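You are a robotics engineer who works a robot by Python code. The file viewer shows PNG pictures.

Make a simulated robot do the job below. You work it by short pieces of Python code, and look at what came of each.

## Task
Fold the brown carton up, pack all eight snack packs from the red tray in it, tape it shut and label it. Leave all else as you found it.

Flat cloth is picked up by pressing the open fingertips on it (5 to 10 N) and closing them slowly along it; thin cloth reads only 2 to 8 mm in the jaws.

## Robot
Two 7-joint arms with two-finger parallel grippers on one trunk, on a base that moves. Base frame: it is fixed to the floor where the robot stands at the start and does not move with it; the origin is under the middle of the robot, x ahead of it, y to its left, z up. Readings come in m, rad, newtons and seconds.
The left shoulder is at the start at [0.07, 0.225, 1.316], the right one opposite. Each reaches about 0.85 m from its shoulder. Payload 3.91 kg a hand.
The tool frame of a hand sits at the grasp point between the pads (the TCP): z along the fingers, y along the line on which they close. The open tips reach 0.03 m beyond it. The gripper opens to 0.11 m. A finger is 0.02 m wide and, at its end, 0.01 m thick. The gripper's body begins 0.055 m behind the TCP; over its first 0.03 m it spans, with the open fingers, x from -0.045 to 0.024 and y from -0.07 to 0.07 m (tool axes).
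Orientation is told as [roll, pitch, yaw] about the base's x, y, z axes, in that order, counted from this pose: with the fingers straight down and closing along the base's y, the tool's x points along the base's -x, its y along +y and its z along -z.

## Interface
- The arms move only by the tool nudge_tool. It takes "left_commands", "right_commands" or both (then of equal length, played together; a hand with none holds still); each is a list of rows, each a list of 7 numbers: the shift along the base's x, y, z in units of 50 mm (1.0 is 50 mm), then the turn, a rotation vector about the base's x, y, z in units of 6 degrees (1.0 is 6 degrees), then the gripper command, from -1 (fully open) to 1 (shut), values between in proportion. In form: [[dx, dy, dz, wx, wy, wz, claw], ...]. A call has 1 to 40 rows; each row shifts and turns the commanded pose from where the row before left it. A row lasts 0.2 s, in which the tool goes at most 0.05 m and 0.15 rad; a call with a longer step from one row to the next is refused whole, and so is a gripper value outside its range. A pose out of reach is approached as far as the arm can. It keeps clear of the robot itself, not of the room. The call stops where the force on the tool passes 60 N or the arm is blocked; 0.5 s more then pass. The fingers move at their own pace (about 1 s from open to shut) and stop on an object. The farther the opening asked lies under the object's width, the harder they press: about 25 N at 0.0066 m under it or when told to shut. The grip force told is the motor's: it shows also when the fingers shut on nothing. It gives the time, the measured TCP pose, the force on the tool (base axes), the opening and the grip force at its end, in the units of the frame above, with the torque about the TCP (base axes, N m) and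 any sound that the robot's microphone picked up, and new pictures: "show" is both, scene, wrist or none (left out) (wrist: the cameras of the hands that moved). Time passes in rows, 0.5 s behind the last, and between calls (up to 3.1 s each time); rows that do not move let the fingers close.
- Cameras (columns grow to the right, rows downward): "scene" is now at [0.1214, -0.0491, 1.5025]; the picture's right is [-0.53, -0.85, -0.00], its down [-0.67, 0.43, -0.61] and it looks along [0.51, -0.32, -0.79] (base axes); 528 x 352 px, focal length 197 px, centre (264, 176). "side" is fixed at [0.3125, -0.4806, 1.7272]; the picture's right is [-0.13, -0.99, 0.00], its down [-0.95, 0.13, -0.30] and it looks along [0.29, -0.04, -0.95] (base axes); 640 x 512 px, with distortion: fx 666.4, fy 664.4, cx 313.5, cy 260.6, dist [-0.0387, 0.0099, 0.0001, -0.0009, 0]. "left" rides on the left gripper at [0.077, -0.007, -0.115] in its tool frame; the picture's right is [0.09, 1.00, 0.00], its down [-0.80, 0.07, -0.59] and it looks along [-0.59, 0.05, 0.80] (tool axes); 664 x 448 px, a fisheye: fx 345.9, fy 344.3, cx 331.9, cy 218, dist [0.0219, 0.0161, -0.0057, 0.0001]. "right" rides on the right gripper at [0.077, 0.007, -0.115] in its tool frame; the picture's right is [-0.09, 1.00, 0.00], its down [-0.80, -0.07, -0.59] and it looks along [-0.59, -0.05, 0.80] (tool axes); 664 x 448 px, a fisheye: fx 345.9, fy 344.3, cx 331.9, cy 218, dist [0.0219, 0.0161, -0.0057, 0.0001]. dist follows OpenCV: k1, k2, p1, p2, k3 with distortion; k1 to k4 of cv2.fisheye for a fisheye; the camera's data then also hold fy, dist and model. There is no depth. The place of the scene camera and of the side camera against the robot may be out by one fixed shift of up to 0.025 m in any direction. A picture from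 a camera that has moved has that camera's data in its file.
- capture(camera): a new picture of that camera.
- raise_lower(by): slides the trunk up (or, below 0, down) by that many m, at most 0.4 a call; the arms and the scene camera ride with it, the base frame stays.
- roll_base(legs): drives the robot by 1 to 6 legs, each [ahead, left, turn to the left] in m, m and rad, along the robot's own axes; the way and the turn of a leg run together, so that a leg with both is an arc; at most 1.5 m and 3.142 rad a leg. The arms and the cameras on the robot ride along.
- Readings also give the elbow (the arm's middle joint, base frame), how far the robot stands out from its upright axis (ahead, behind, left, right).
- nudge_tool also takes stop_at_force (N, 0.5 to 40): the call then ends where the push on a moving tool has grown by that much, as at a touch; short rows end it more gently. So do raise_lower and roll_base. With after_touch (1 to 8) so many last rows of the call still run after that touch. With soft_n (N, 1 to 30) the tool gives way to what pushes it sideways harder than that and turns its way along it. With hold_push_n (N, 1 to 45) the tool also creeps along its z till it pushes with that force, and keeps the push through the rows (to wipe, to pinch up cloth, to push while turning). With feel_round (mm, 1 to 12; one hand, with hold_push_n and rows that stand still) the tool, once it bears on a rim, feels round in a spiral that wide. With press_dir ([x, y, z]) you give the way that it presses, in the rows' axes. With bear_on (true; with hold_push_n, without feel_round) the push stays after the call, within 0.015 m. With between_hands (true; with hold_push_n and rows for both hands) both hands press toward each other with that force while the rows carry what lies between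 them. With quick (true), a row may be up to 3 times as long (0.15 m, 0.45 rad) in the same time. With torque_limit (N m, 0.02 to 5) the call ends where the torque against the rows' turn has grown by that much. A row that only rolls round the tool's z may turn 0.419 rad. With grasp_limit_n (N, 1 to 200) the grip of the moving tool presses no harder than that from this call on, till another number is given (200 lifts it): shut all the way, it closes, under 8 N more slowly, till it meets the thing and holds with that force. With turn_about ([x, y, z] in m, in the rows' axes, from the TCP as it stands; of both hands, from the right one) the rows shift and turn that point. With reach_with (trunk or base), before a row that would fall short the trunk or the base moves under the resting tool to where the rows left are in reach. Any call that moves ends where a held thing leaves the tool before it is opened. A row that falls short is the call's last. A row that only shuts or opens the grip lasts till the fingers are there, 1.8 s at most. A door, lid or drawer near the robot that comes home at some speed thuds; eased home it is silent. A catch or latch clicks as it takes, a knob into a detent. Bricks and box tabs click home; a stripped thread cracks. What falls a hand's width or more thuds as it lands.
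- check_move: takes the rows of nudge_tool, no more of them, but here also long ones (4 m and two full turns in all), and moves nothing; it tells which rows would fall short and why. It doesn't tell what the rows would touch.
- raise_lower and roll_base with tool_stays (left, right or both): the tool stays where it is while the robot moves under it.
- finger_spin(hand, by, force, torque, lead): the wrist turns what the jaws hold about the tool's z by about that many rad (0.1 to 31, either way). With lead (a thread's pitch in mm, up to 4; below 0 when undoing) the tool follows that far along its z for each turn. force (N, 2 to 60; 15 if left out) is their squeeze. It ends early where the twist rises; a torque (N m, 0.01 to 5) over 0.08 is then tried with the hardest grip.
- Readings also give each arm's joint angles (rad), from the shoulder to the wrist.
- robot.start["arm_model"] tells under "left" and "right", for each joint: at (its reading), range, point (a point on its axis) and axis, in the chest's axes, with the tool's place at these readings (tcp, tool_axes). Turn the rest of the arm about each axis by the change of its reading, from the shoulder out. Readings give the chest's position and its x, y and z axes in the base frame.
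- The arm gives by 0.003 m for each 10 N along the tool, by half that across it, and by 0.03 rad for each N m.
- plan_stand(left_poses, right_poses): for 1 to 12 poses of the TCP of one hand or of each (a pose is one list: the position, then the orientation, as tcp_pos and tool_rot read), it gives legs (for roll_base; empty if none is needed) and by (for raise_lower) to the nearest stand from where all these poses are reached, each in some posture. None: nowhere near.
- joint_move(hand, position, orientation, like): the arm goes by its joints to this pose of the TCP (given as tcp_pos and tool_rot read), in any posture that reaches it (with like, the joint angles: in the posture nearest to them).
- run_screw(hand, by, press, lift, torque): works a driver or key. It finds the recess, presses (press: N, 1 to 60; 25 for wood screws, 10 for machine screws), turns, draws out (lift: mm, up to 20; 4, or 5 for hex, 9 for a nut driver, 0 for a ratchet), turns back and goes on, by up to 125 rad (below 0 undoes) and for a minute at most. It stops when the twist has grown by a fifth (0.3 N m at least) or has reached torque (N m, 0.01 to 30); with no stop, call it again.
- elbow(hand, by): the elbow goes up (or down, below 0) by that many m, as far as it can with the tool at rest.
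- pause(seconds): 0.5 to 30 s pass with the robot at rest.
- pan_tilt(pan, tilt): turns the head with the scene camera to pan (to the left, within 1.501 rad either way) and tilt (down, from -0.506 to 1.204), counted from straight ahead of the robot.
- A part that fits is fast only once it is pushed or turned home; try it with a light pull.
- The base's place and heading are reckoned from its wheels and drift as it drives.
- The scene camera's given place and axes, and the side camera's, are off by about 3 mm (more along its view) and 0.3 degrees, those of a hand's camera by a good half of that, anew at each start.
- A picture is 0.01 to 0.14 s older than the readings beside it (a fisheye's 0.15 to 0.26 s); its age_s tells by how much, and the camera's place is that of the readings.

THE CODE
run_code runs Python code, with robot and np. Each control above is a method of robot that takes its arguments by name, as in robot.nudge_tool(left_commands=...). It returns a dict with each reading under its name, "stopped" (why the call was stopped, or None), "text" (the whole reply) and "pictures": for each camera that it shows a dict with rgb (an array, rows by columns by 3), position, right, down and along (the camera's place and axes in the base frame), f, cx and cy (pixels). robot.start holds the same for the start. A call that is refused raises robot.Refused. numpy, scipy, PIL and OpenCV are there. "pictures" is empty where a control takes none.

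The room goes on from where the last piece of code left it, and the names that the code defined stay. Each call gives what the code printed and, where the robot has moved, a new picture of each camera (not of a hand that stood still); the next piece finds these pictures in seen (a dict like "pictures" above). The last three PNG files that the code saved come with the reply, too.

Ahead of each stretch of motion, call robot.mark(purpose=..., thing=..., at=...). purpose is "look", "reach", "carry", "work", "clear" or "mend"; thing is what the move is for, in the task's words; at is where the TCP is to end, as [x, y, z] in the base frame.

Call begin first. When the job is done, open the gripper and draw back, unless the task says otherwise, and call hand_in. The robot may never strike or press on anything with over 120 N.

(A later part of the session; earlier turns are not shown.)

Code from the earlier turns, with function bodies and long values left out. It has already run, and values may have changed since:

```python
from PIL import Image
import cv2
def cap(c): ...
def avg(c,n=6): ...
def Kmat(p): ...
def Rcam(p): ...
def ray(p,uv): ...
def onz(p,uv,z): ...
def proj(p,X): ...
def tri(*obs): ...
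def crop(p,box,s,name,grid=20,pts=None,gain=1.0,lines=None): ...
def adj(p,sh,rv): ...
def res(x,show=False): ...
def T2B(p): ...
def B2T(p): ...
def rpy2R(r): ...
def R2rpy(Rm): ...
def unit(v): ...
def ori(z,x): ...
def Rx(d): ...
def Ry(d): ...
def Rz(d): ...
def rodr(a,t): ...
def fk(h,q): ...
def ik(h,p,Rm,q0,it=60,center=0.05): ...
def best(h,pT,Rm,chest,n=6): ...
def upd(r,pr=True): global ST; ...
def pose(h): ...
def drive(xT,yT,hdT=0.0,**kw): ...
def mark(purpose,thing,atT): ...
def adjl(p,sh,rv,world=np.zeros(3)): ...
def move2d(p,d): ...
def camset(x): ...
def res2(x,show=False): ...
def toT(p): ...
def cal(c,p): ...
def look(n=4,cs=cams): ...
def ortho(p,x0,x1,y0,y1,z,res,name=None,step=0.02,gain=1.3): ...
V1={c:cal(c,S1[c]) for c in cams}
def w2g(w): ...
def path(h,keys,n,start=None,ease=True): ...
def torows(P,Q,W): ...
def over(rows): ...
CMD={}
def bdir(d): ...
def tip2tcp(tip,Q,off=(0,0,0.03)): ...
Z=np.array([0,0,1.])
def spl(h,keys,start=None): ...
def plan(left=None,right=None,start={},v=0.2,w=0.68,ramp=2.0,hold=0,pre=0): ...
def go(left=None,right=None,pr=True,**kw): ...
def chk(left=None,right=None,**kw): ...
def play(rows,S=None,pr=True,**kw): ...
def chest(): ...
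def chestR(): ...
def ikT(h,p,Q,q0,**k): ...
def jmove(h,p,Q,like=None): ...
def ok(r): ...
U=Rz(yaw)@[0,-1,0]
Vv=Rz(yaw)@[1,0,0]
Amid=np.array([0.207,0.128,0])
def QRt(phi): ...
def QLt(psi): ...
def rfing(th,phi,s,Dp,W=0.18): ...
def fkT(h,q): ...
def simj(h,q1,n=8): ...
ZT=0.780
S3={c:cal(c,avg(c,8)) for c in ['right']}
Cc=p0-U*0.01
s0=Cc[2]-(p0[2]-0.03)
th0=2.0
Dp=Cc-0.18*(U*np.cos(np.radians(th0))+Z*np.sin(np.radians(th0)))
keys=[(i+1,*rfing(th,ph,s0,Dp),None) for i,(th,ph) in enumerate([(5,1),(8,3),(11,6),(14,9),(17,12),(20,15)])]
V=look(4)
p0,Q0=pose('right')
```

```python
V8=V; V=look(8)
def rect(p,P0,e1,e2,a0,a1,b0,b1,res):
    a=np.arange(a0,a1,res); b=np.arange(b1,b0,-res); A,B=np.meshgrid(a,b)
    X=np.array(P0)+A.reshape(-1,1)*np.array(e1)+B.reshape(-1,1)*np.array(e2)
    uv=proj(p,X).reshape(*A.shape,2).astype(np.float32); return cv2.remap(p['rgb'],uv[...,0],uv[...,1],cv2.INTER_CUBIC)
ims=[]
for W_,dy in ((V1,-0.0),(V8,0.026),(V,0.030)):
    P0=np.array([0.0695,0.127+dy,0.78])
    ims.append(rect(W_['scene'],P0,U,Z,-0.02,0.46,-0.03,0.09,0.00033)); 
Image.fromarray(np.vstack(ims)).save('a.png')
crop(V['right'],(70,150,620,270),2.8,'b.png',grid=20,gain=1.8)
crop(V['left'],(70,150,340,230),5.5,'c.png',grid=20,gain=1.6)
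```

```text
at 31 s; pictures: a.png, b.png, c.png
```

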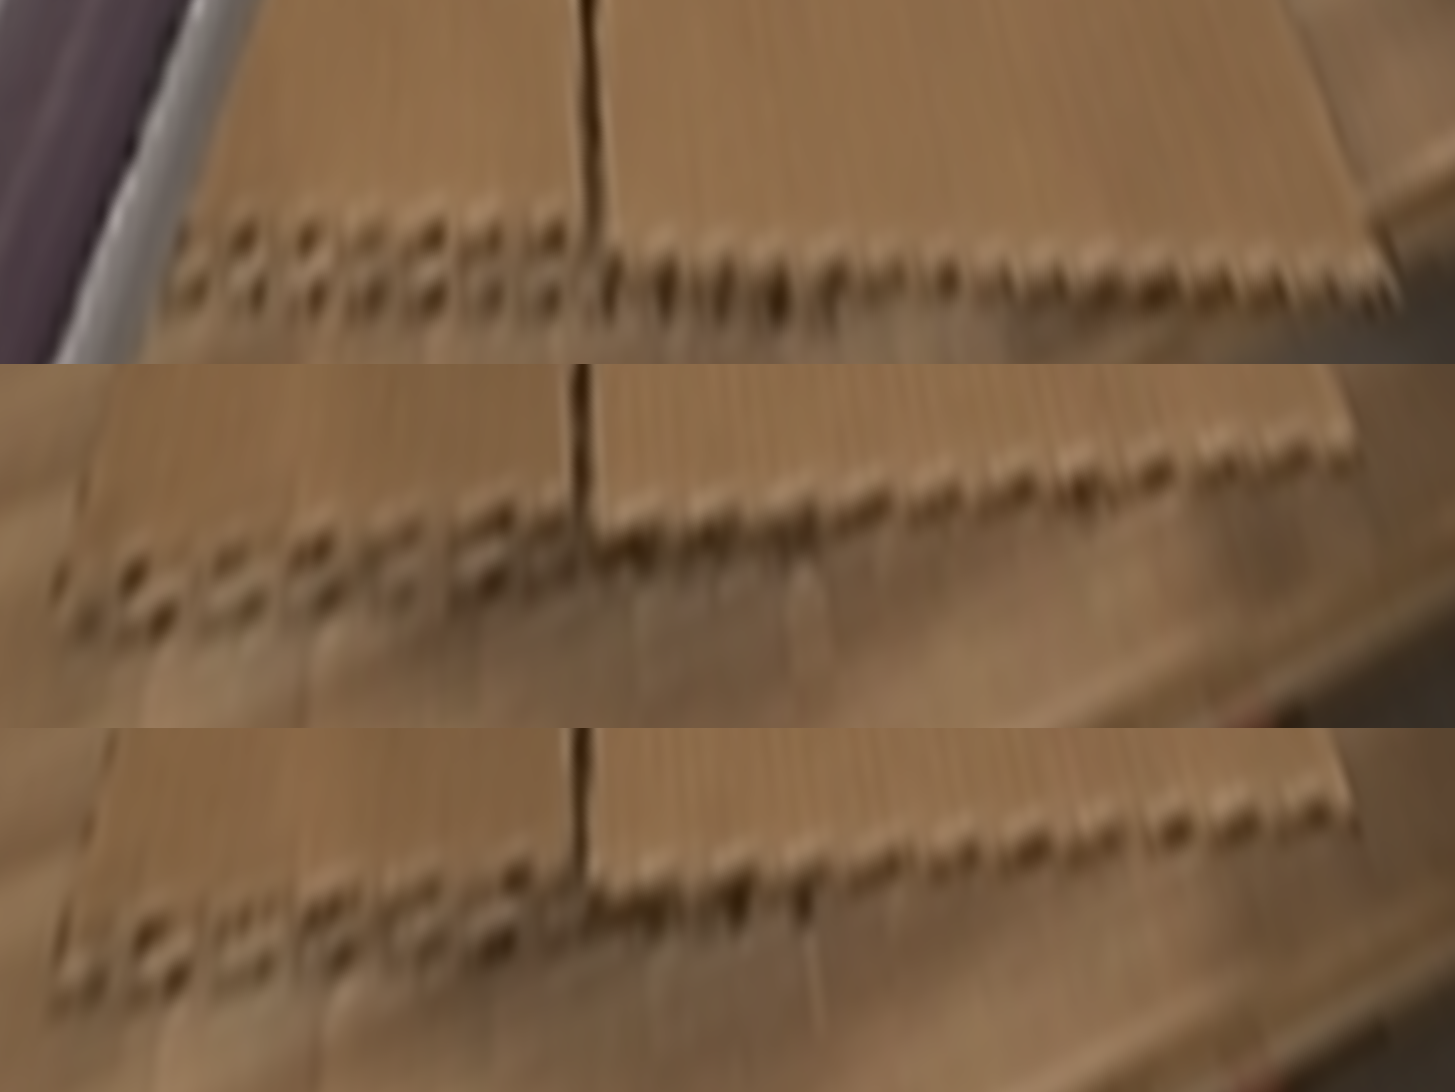

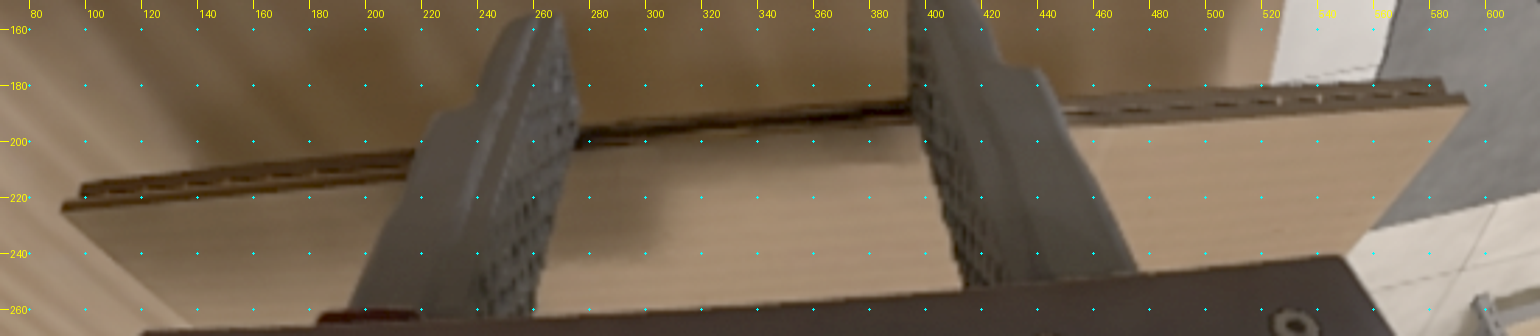

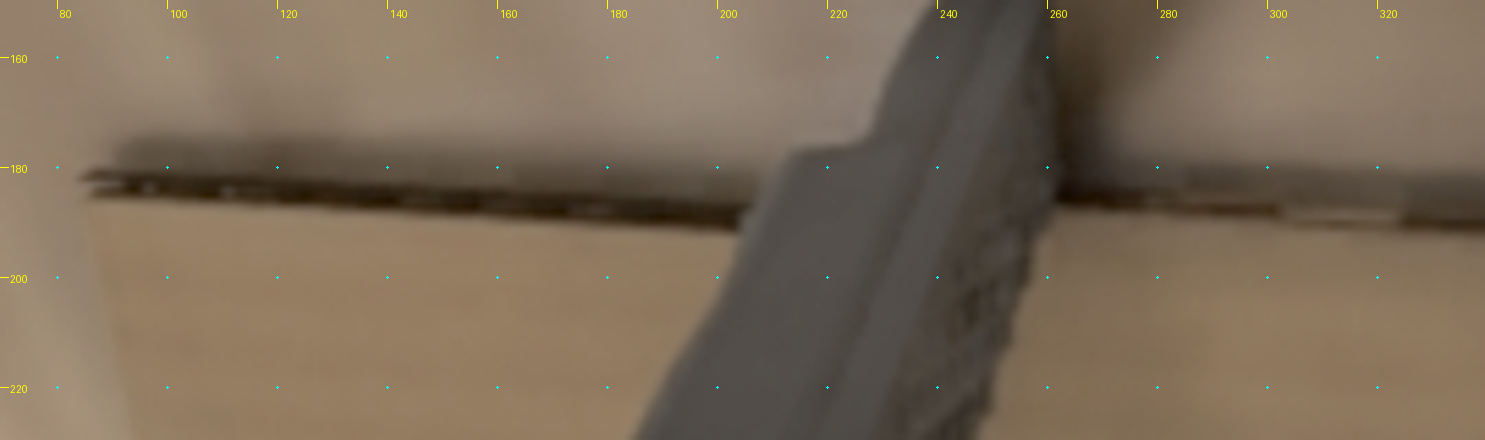

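```python
def turn(h,axis,deg,about,n=3,shift=(0,0,0),t0=0,w=None,start=None):
    p,Q=start if start is not None else pose(h); ks=[]
    for i in range(1,n+1):
        Rm=rodr(unit(axis),np.radians(deg)*i/n); ks.append((t0+i/n,np.array(about)+Rm@(p-about)+np.array(shift)*i/n,Rm@Q,w))
    return ks
pL,QL_=pose('left'); pR,QR_=pose('right')
# rotation about +Vv: fingers (down) swing toward +y (left)
kR=turn('right',Vv,-24,pR+QR_@[-0.01,0,0.022])
kL=turn('left',Vv,-11,pL+QL_@[0.01,0,0.03],shift=Z*0.0005)
print(kR[-1][2][:,2],kL[-1][2][:,2])
mark('work','brown carton',kR[-1][1])
r=go(kL,kR,v=0.03,w=0.25,hold=3)
```

```text
[-0.0288 -0.1736 -0.9844] [-0.0304 -0.1704 -0.9849]
t=33.4 stopped=None
 l p=[0.2052 0.1551 0.81  ] z=[-0.03 -0.17 -0.98] x=[ 0.17  0.97 -0.18] F=[2.1 7.9 2.5] M=[0.27 0.1  0.05] w=0.0652 g=0.4 q=[ 0.5  -0.05  0.04  0.93 -0.77 -1.42 -1.  ]
 r p=[ 0.1343 -0.2909  0.8688] z=[-0.03 -0.16 -0.99] x=[-0.17 -0.97  0.16] F=[-2.3 -8.7  0.9] M=[-0.19  0.08  0.08] w=0.0551 g=0.8 q=[ 1.31  0.81 -1.81  1.4  -1.24 -0.22  0.79]
 | left joints allow a turn about the tool's z of: [4.014, -1.571] right joints allow a turn about the tool's z of: [2.269, -4.014] stops so far: 2
   left off by [ 1.3 -1.8 -2.3] mm 0.3 deg
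   right off by [ 1.6  6.3 -0.1] mm 1.1 deg
at 33 s; pictures: scene, right, left, side
```

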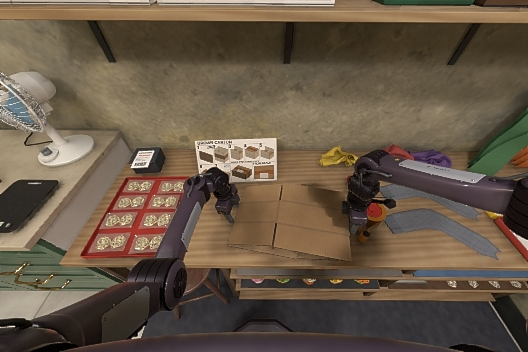

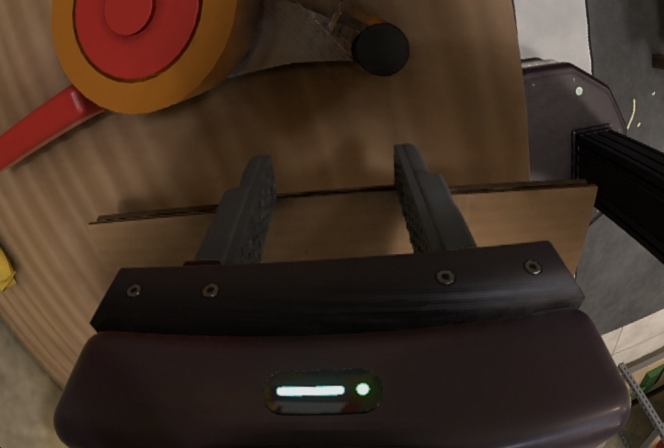

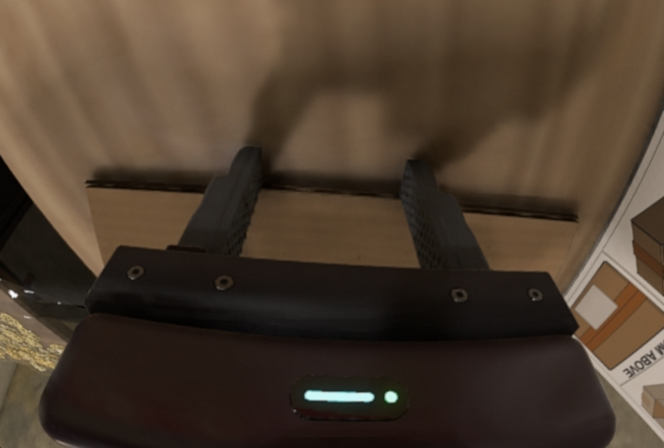

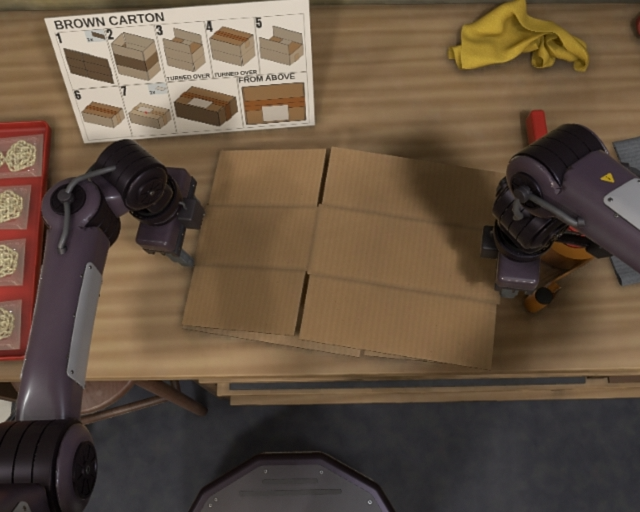

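```python
V=look(6)
crop(V['scene'],(215,175,375,275),9,'a.png',grid=10,gain=1.2)
crop(V['side'],(170,130,560,400),3.8,'b.png',grid=10,gain=1.2)
```

```text
at 33 s; pictures: a.png, b.png
```

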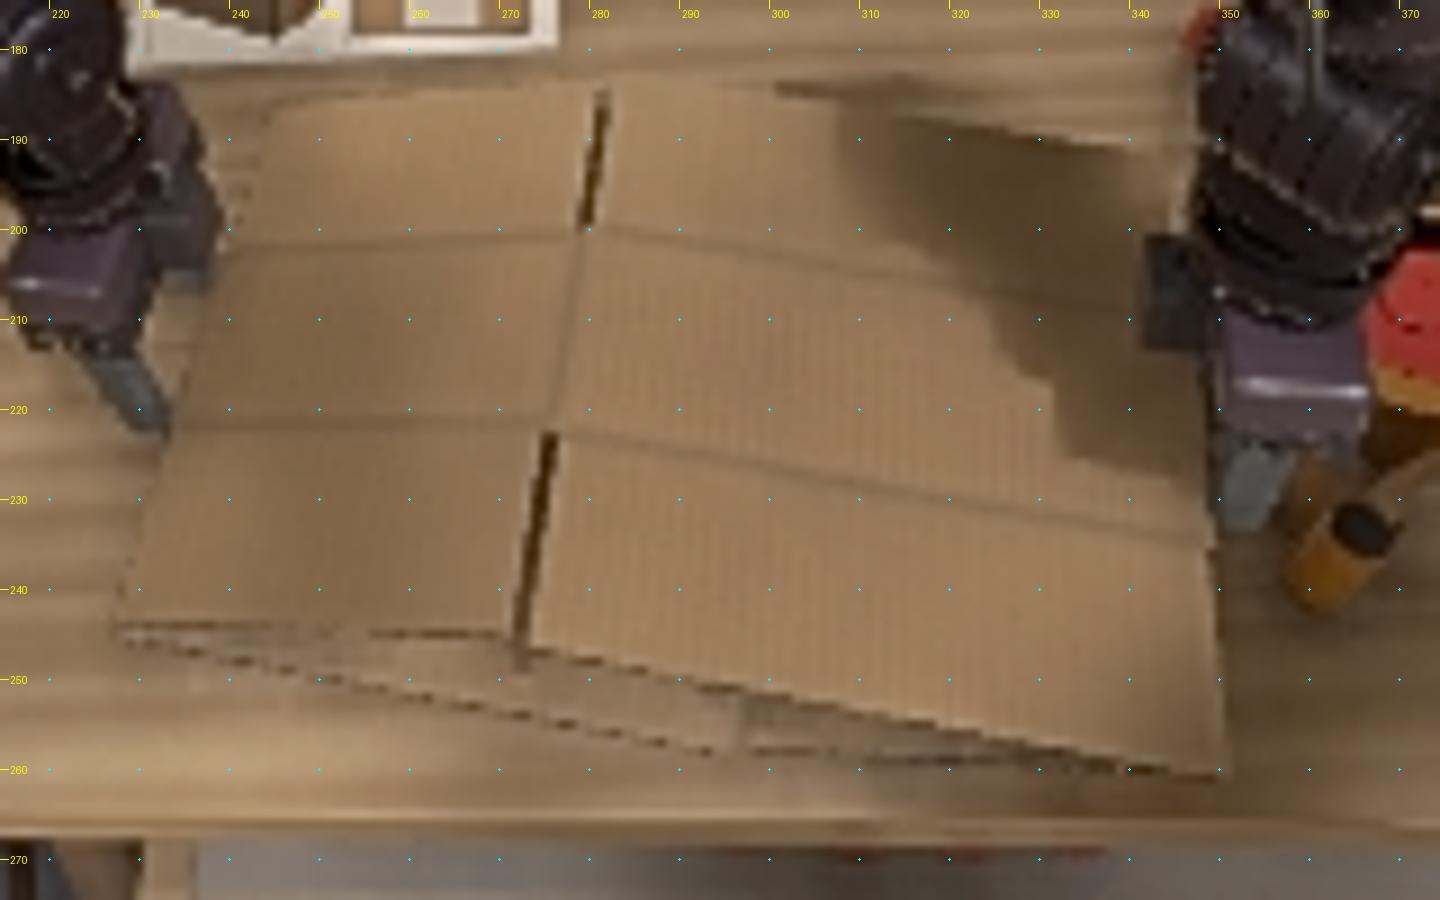

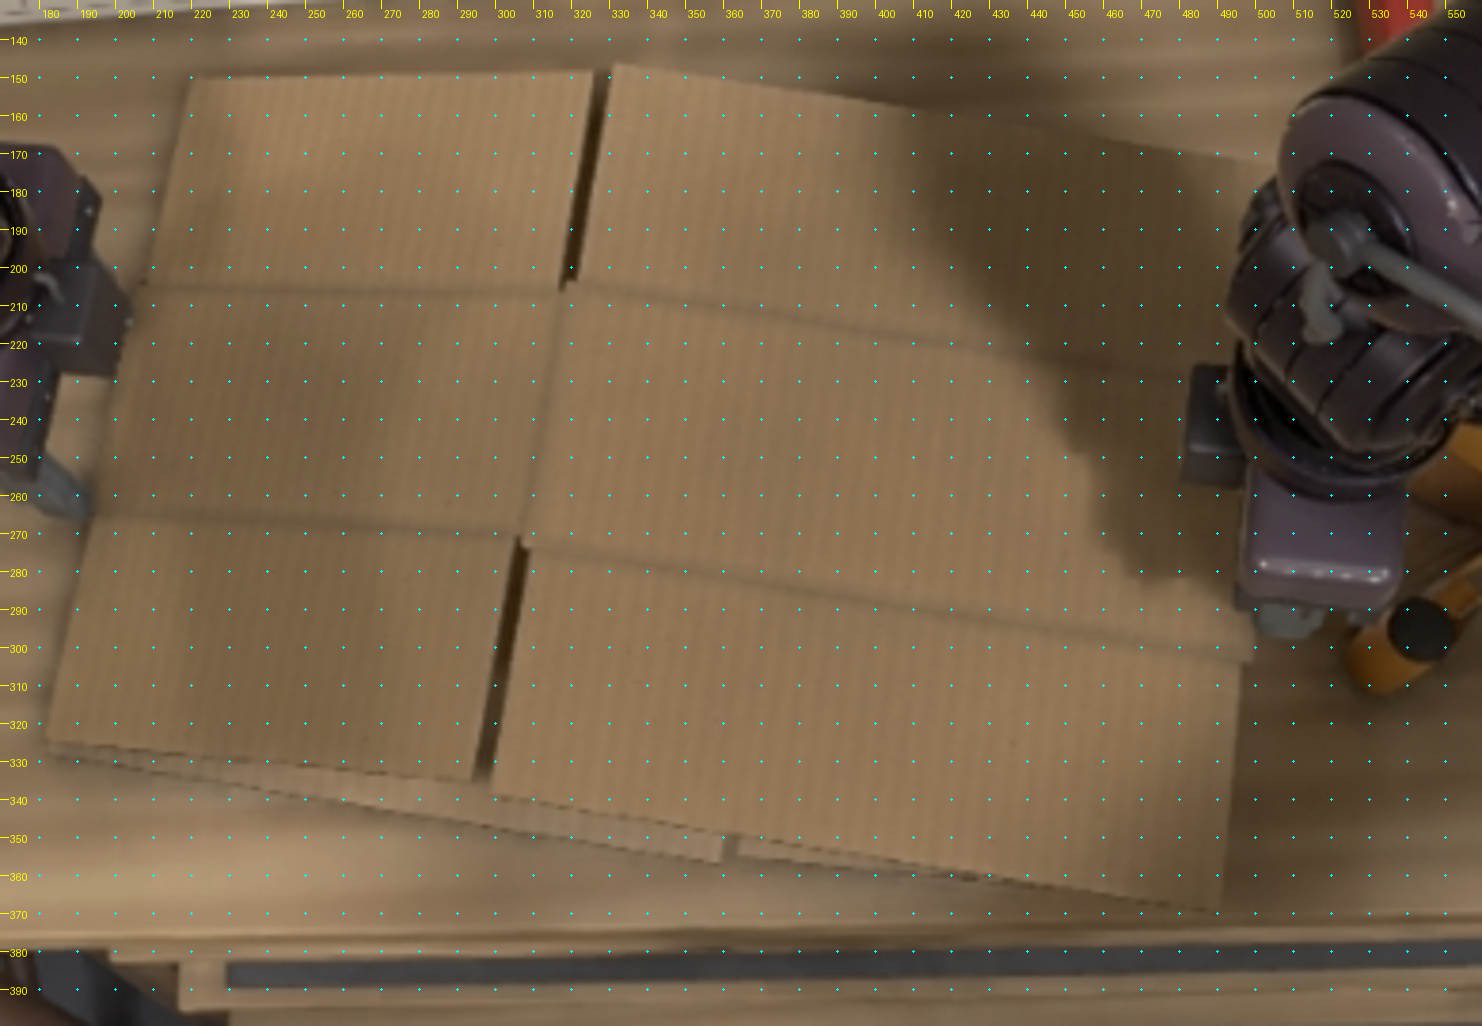

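```python
sd,sc=V['side'],V['scene']
print(tri((sd,(299,338)),(sc,(273.5,246.7))),tri((sd,(491,369.5)),(sc,(350.5,261))),tri((sd,(359.5,357)),(sc,(295,258))),tri((sd,(307,272)),(sc,(275.7,222.5))))
pR,QR_=pose('right'); pL,QL_=pose('left')
Cc=pR+QR_@[-0.01,0,0.022]; th0=np.degrees(np.arcsin((Cc[2]-ZT-0.003)/0.182)); print(Cc,th0)
Dp=Cc-0.182*(U*np.cos(np.radians(th0))+Z*np.sin(np.radians(th0)))
seq=[(23,2,.008,10),(28,16,.008,10),(35,30,.008,10),(45,40,.011,12),(58,45,.014,22),(72,48,.016,32),(85,50,.016,37),(96,50,.016,38)]
oc=pL+QL_@[0.01,0,0.03]
kR=[(i+1,*rfing(th,ph,s,Dp,0.182),None) for i,(th,ph,s,ps) in enumerate(seq)]
kL=[(i+1,tip2tcp(oc+Z*0.0005*min(i,3),QLt(ps),(0.01,0,0.03)),QLt(ps),None) for i,(th,ph,s,ps) in enumerate(seq)]
r=chk(kL,kR,v=0.06,w=0.35)
```

```text
(array([ 0.042 , -0.0087,  0.8473]), [[0.5, 0.1], [-0.2, -0.1]]) (array([-0.0021, -0.258 ,  0.8442]), [[-0.9, -0.6], [0.4, 0.2]]) (array([ 0.0259, -0.0896,  0.7852]), [[-1.3, -0.6], [0.5, 0.2]]) (array([ 0.1338, -0.0197,  0.8435]), [[0.1, -0.0], [-0.1, -0.0]])
[ 0.1355 -0.2846  0.8455] 20.084762993583926
26 rows: every row is in reach
at 33 s; pictures: scene, side
```

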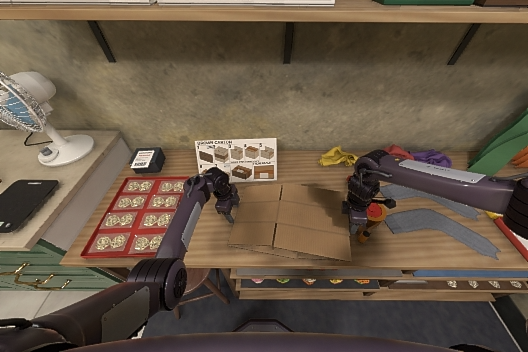

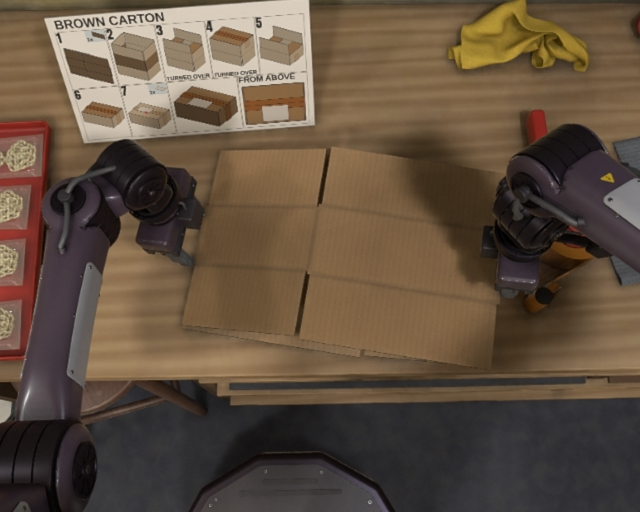

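```python
mark('work','brown carton',kR[-1][1])
r=go(kL[:4],kR[:4],v=0.05,w=0.35,hold=2)
```

```text
t=36.7 stopped=None
 l p=[0.2063 0.1507 0.8124] z=[-0.04 -0.21 -0.98] x=[ 0.17  0.96 -0.22] F=[-0.   2.8 -1.8] M=[ 0.08 -0.04 -0.06] w=0.0652 g=0.4 q=[ 0.51 -0.06  0.1   0.91 -0.8  -1.41 -1.02]
 r p=[ 0.1407 -0.26    0.9221] z=[ 0.11  0.64 -0.76] x=[-0.13 -0.75 -0.65] F=[-0.4 -3.1 -0.6] M=[ 0.   -0.02 -0.06] w=0.0551 g=0.2 q=[ 1.15  1.16 -1.61  1.47 -0.79  0.5   0.54]
 | left joints allow a turn about the tool's z of: [4.014, -1.396] right joints allow a turn about the tool's z of: [2.618, -3.84] stops so far: 2
   left off by [ 0.8 -5.3  0.8] mm 0.6 deg
   right off by [1.4 2.5 2.3] mm 0.4 deg
at 37 s; pictures: scene, right, left, side
```

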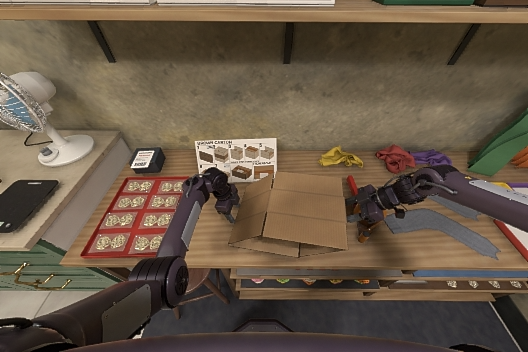

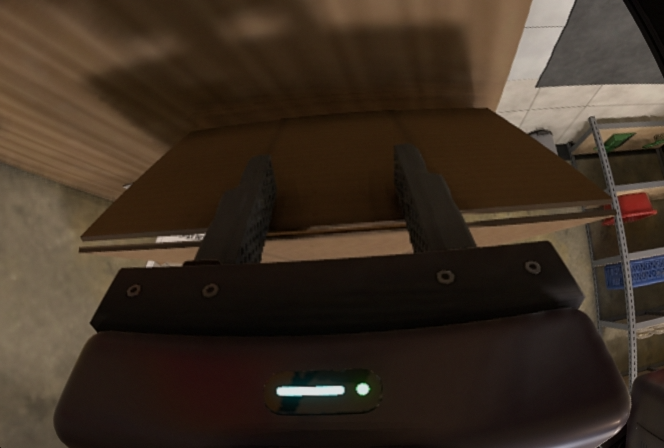

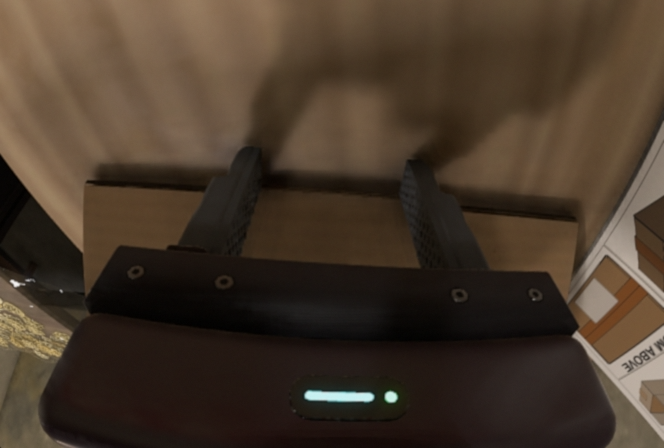

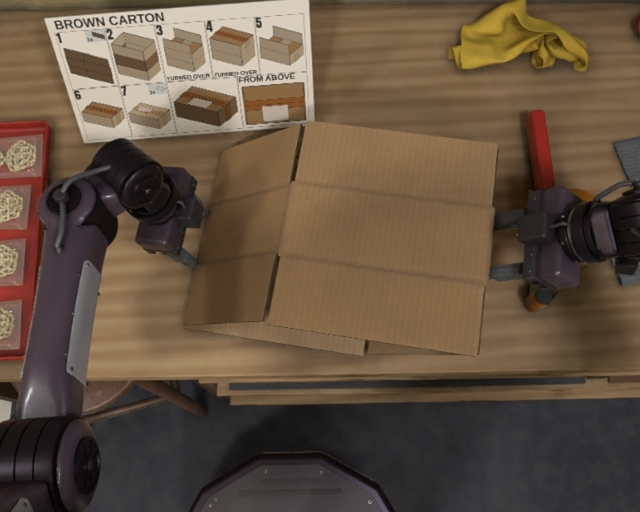

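```python
sh=lambda ks,t0:[(k[0]-t0,)+tuple(k[1:]) for k in ks]
r=go(sh(kL[4:],4),sh(kR[4:],4),start=dict(CMD),v=0.06,w=0.35,hold=4)
```

```text
t=40.0 stopped=stopped in row 15 (right hand): the force on the tool passed its limit at 62 N (the readings are from after the stop); the commanded pose is now the measured one
 l p=[0.2162 0.1881 0.8187] z=[-0.09 -0.59 -0.8 ] x=[ 0.15  0.79 -0.59] F=[2.4 7.5 2.9] M=[ 0.08  0.04 -0.17] w=0.0650 g=0.1 q=[ 0.72  0.01  0.62  0.47 -0.95 -1.41 -1.26]
 r p=[ 0.1664 -0.1539  0.9695] z=[ 0.12  0.75 -0.65] x=[-0.11 -0.64 -0.76] F=[ 0.8 -6.6  2.7] M=[0.03 0.12 0.13] w=0.0551 g=0.2 q=[ 1.14  1.05 -1.52  1.56 -0.71  0.48  0.73]
 | left joints allow a turn about the tool's z of: [1.92, -6.109] right joints allow a turn about the tool's z of: [2.443, -4.189] stops so far: 3, the hardest at 62 N stopped in row 15 (right hand): the force on the tool passed its limit at 62 N (the readings are from after the stop); the commanded pose is now the measured one
at 40 s; hardest force stop 62 N; pictures: scene, right, left, side
```

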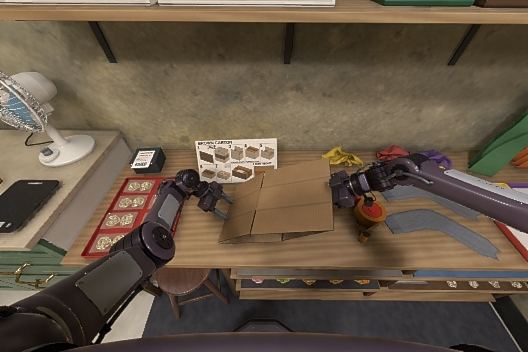

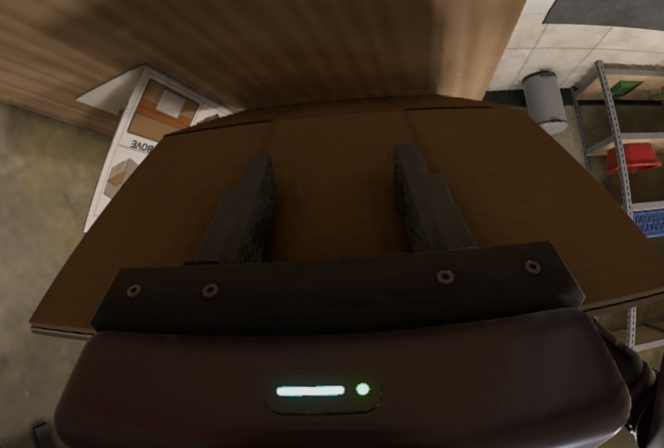

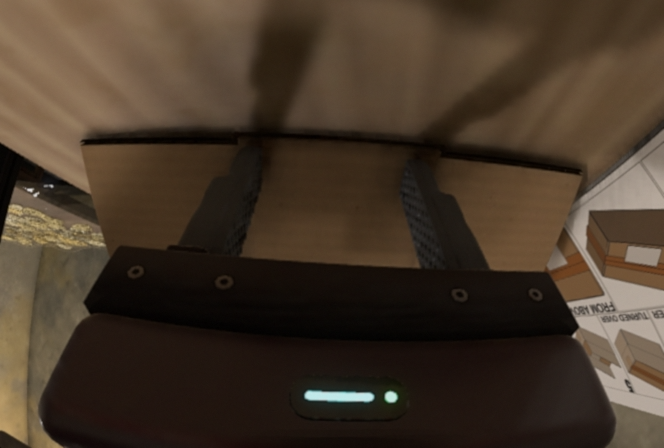

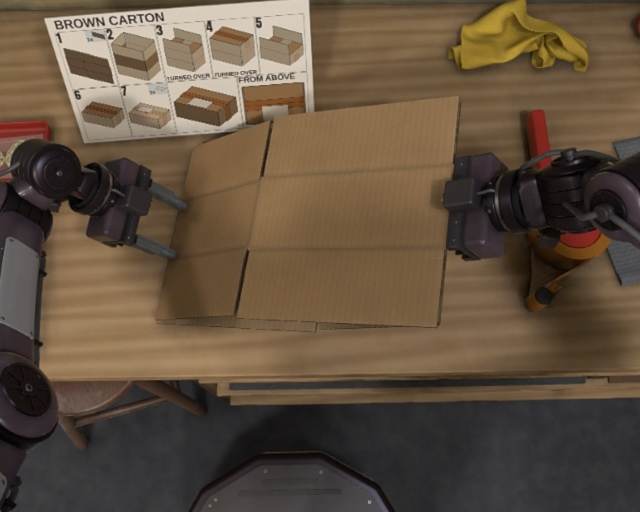

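```python
V=look(6)
crop(V['scene'],(190,145,375,265),8,'a.png',grid=10,gain=1.2)
crop(V['side'],(130,80,520,350),3.8,'b.png',grid=10,gain=1.2)
crop(V['right'],(0,50,664,360),2.3,'c.png',grid=20,gain=1.9)
print(r['text'][-900:])
```

```text
-0.6312, 0.9695]
right_tool_rot: [-0.001, -0.859, 1.297]
right_force: [0.1, -6.7, 2.7]
right_wrist_torque: [0.04, 0.12, 0.13]
right_grip_width: 0.0551
right_grip_force: 0.2
right_joint angles: [1.141, 1.052, -1.515, 1.564, -0.707, 0.476, 0.726]
right_elbow: [0.25, -0.8928, 1.2468]
left joints allow a turn about the tool's z of: [1.92, -6.109]
right joints allow a turn about the tool's z of: [2.443, -4.189]
trunk travel left (down, up): [-0.812, 0.128]
robot x, y, heading: [0.0781, -0.3981, -0.098]
stands out: [0.639, 0.265, 0.373, 0.542]
chest position: [0.0748, -0.3982, 1.3172]
chest axes: [[0.995, -0.0997, 0.0008], [0.0997, 0.995, 0.0001], [-0.0008, 0.0, 1.0]]
head pan, tilt: [0.002, 0.85]
stops so far: 3, the hardest at 62 N
stopped in row 15 (right hand): the force on the tool passed its limit at 62 N (the readings are from after the stop); the commanded pose is now the measured one
at 40 s; pictures: a.png, b.png, c.png
```

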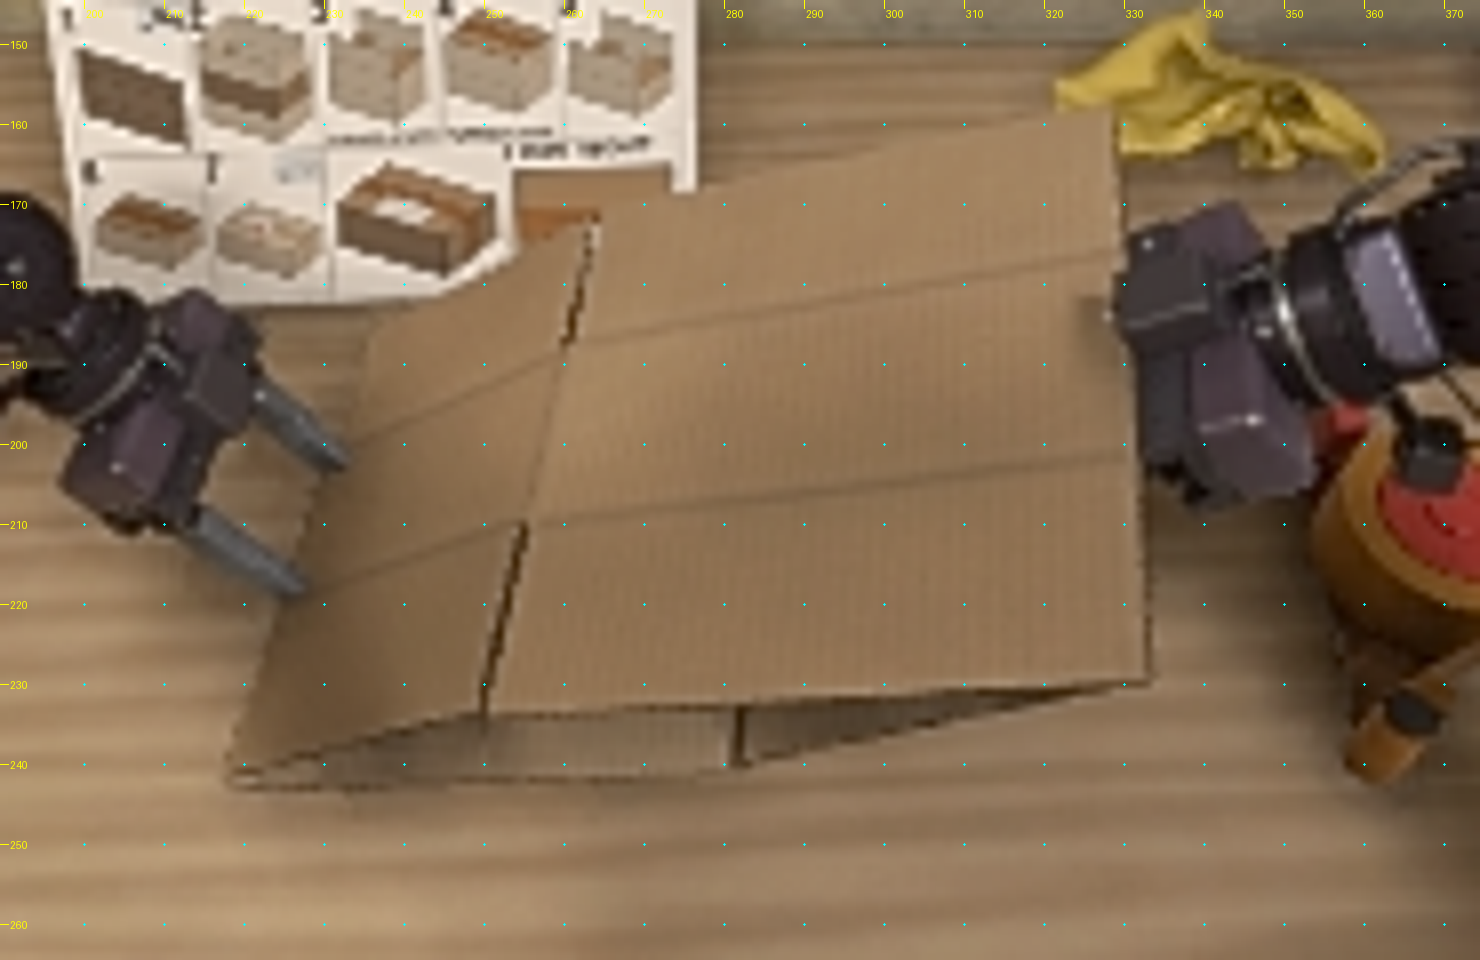

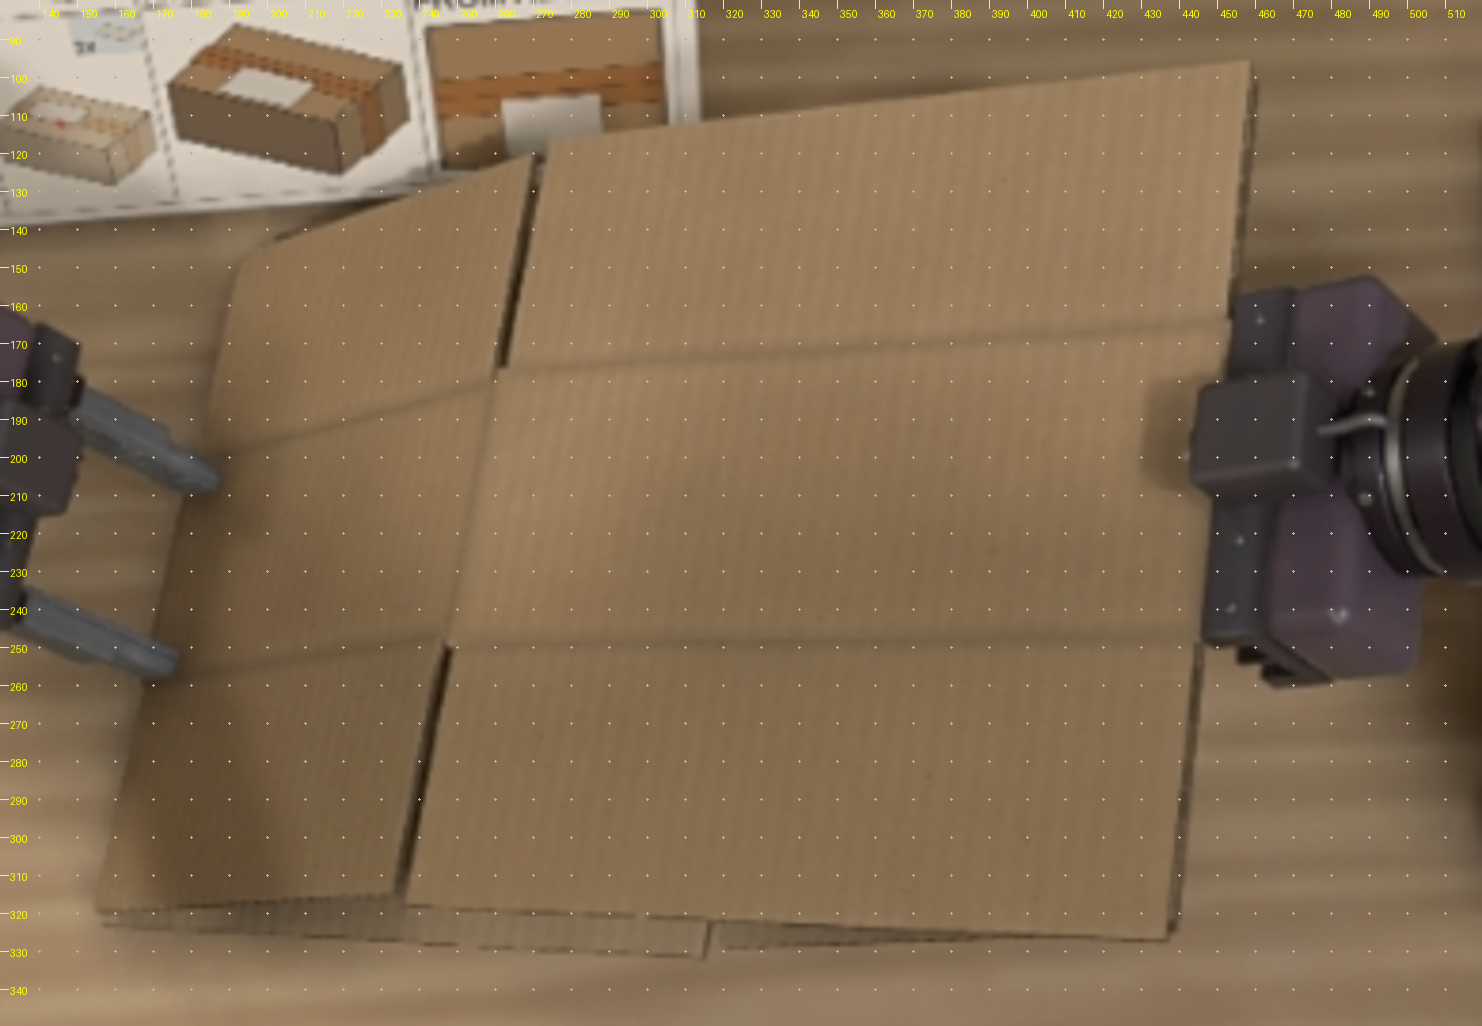

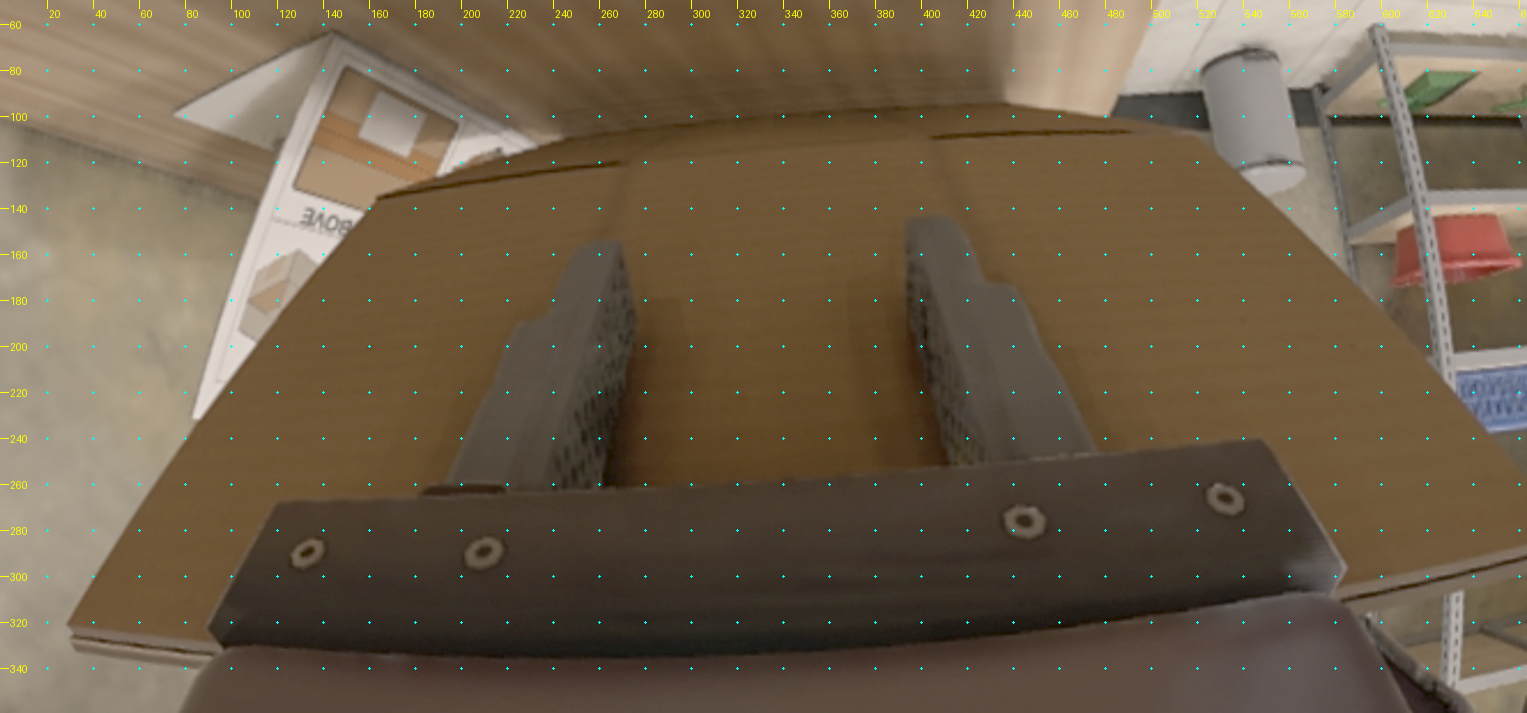

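```python
sd,sc=V['side'],V['scene']
for n,a,b in [('A',(155,320),(217.5,241.5)),('B',(235,317),(250,233.7)),('C',(438,327),(333.5,229.7)),('D',(315,331),(281.5,240)),('Broot',(247,249),(254.5,209.7)),('Bfar',(271,118),(264,171)),('Cfar',(458.5,95.5),(328.5,158))]:
    X,e=tri((sd,a),(sc,b)); print(n,X,e,'u',(X-Amid)@U,'v',(X-Amid)@Vv)
for h in ('left','right'):
    p,Q=pose(h)
    for off in [(-0.01,0,0.03),(0.01,0,0.03),(-0.01,0,-0.055),(-0.045,0,-0.055)]:
        X=p+Q@off; print(h,off,'u %.4f v %.4f z %.4f'%((X-Amid)@U,(X-Amid)@Vv,X[2]))
```

```text
A [0.0795 0.1952 0.7973] [[0.2, -0.0], [-0.1, -0.0]] u -0.04451769963442139 v -0.13707758540060236
B [0.0578 0.0688 0.9114] [[0.5, 0.1], [-0.2, -0.0]] u 0.08373140486579468 v -0.1369464561031076
C [ 0.0208 -0.1597  1.0192] [[0.2, 0.1], [-0.1, -0.0]] u 0.3151948611384154 v -0.13451367778755827
D [ 0.0388 -0.03    0.9104] [[0.9, 0.3], [-0.4, -0.1]] u 0.18432368572011812 v -0.13885250765668986
Broot [0.1464 0.0568 0.9111] [[-0.6, -0.1], [0.2, 0.0]] u 0.08047573802148607 v -0.04759680230747797
Bfar [0.3354 0.0264 0.9065] [[0.2, -0.0], [-0.1, -0.0]] u 0.07826254279300401 v 0.14381965928054902
Cfar [ 0.3034 -0.2059  1.0134] [[0.8, 0.3], [-0.3, -0.1]] u 0.3126195015840318 v 0.15182627318534672
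left (-0.01, 0, 0.03) u -0.0349 v -0.0010 z 0.8005
left (0.01, 0, 0.03) u -0.0510 v -0.0008 z 0.7886
left (-0.01, 0, -0.055) u -0.0854 v -0.0018 z 0.8689
left (-0.045, 0, -0.055) u -0.0572 v -0.0022 z 0.8897
right (-0.01, 0, 0.03) u 0.2554 v 0.0078 z 0.9575
right (0.01, 0, 0.03) u 0.2685 v 0.0079 z 0.9423
right (-0.01, 0, -0.055) u 0.3198 v 0.0082 z 1.0130
right (-0.045, 0, -0.055) u 0.2969 v 0.0080 z 1.0395
at 40 s; pictures: none, as the robot has not moved
```

```python
Lc,Wc,tb=0.26,0.18,0.003
def uz(u,z,v=0.0): return Amid+U*u+Vv*v+Z*z
uA,zA=-0.056,ZT+tb
def e2(a): a=np.radians(a); return np.array([np.cos(a),np.sin(a)])
def rV(de,th,gap):
    C=np.array([uA,zA])+Lc*e2(de)+Wc*e2(de+th)+tb*e2(de+th-90)+tb*np.sin(np.radians(th))*e2(de+th)
    phi=90-(de+th+gap); Q=QRt(phi)
    if th+gap>90: C=C+0.035*np.sin(np.radians(th+gap-90))*e2(de+th)
    return tip2tcp(uz(C[0],C[1],0.004),Q,(-0.01,0,-0.055)),Q
def lS(al,psi):
    h=0.02*np.sin(np.radians(psi))+0.001; a=np.radians(al)
    u=min(uA-0.002,uA+(h-tb)/np.tan(a)-tb/np.sin(a)); Q=QLt(psi)
    return tip2tcp(uz(u,ZT+h),Q,(-0.01,0,0.03)),Q
pL,QL_=pose('left'); pe,Qe=lS(45,7)
mark('mend','brown carton',pe)
kL=[(1,tip2tcp(uz(-0.047,0.802),QLt(28),(-0.01,0,0.03)),QLt(28),None),(2,tip2tcp(uz(-0.061,0.794),QLt(15),(-0.01,0,0.03)),QLt(15),None),(3,pe-U*0.002,Qe,None)]
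pR,QR_=pose('right')
r=go(kL,[(1,pR+U*0.003+Z*0.001,None,None),(3,None,None,None)],v=0.03,w=0.35,hold=2)
```

```text
t=43.2 stopped=None
 l p=[0.2177 0.1979 0.8119] z=[-0.02 -0.13 -0.99] x=[ 0.16  0.98 -0.13] F=[ 0.1  0.7 -0.1] M=[-0.02 -0.01 -0.01] w=0.0651 g=0.0 q=[ 0.54  0.02  0.05  0.87 -0.8  -1.4  -1.01]
 r p=[ 0.1645 -0.156   0.9708] z=[ 0.13  0.75 -0.65] x=[-0.11 -0.64 -0.76] F=[-0.3 -0.5 -1.5] M=[ 0.02 -0.05 -0.01] w=0.0550 g=0.0 q=[ 1.13  1.06 -1.51  1.57 -0.7   0.47  0.73]
 | left joints allow a turn about the tool's z of: [3.84, -3.491] right joints allow a turn about the tool's z of: [2.443, -4.189] stops so far: 3, the hardest at 62 N
   left off by [-2.1 -4.4 -0.1] mm 0.8 deg
   right off by [-1.4  0.8  0.3] mm 0.6 deg
at 43 s; pictures: scene, left, side
```

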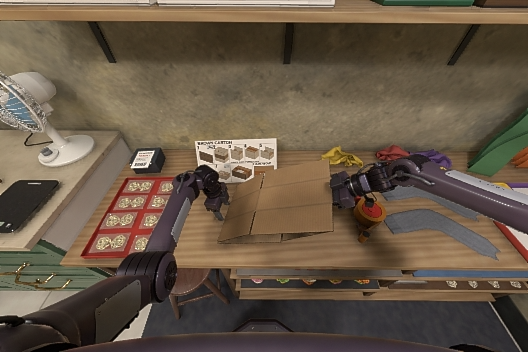

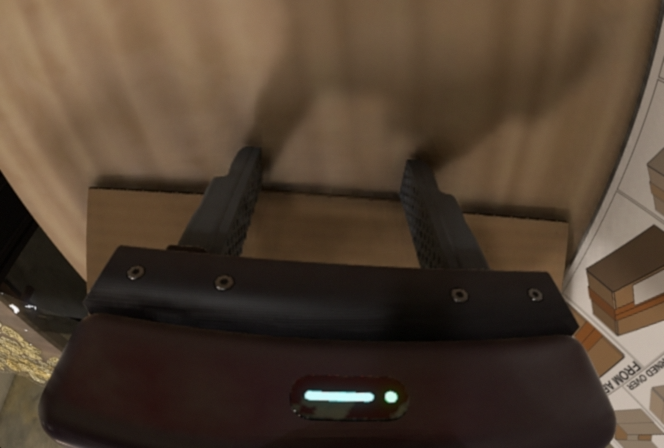

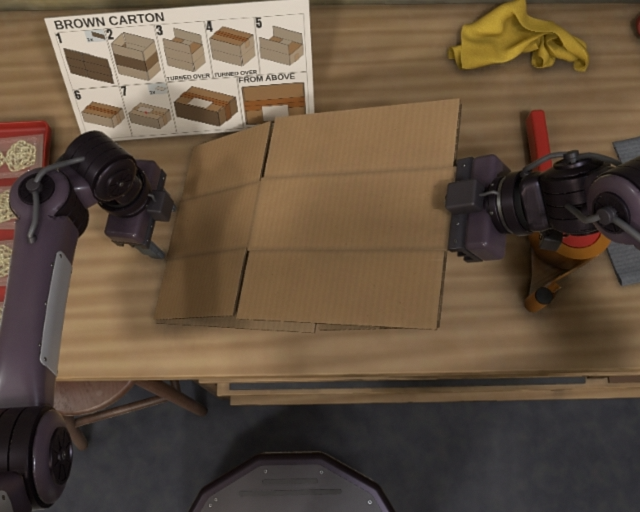

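```python
pL,QL_=pose('left'); print(((pL+QL_@[-0.01,0,0.03])-Amid)@U)
uA=((pL+QL_@[-0.01,0,0.03])-Amid)@U+0.002
seq=[(23.5,20,8),(20,29,8),(16,40,8),(12,52,7),(8,64,6)]
kR=[(i+1,*rV(*s),None) for i,s in enumerate(seq)]
mark('work','brown carton',kR[-1][1])
r=go(None,kR,v=0.025,w=0.3,ramp=1,hold=2,stop_at_force=16)
```

```text
-0.05673897529053595
t=46.4 stopped=None
 l p=[0.2179 0.1978 0.8117] z=[-0.02 -0.13 -0.99] x=[ 0.16  0.98 -0.13] F=[ 0.2  1.1 -0.3] M=[ 0.05  0.05 -0.05] w=0.0651 g=0.1 q=[ 0.54  0.02  0.04  0.87 -0.79 -1.39 -1.02]
 r p=[ 0.1673 -0.1299  0.9357] z=[ 0.04  0.21 -0.98] x=[-0.17 -0.96 -0.21] F=[-0.2 -1.4  0.9] M=[0.1  0.06 0.03] w=0.0550 g=0.1 q=[ 1.35  0.7  -1.66  1.49 -1.15 -0.02  0.95]
 | right joints allow a turn about the tool's z of: [2.094, -4.363] stops so far: 3, the hardest at 62 N
   right off by [ 0.6 -0.7 -0.4] mm 0.3 deg
at 46 s; pictures: scene, right, side
```

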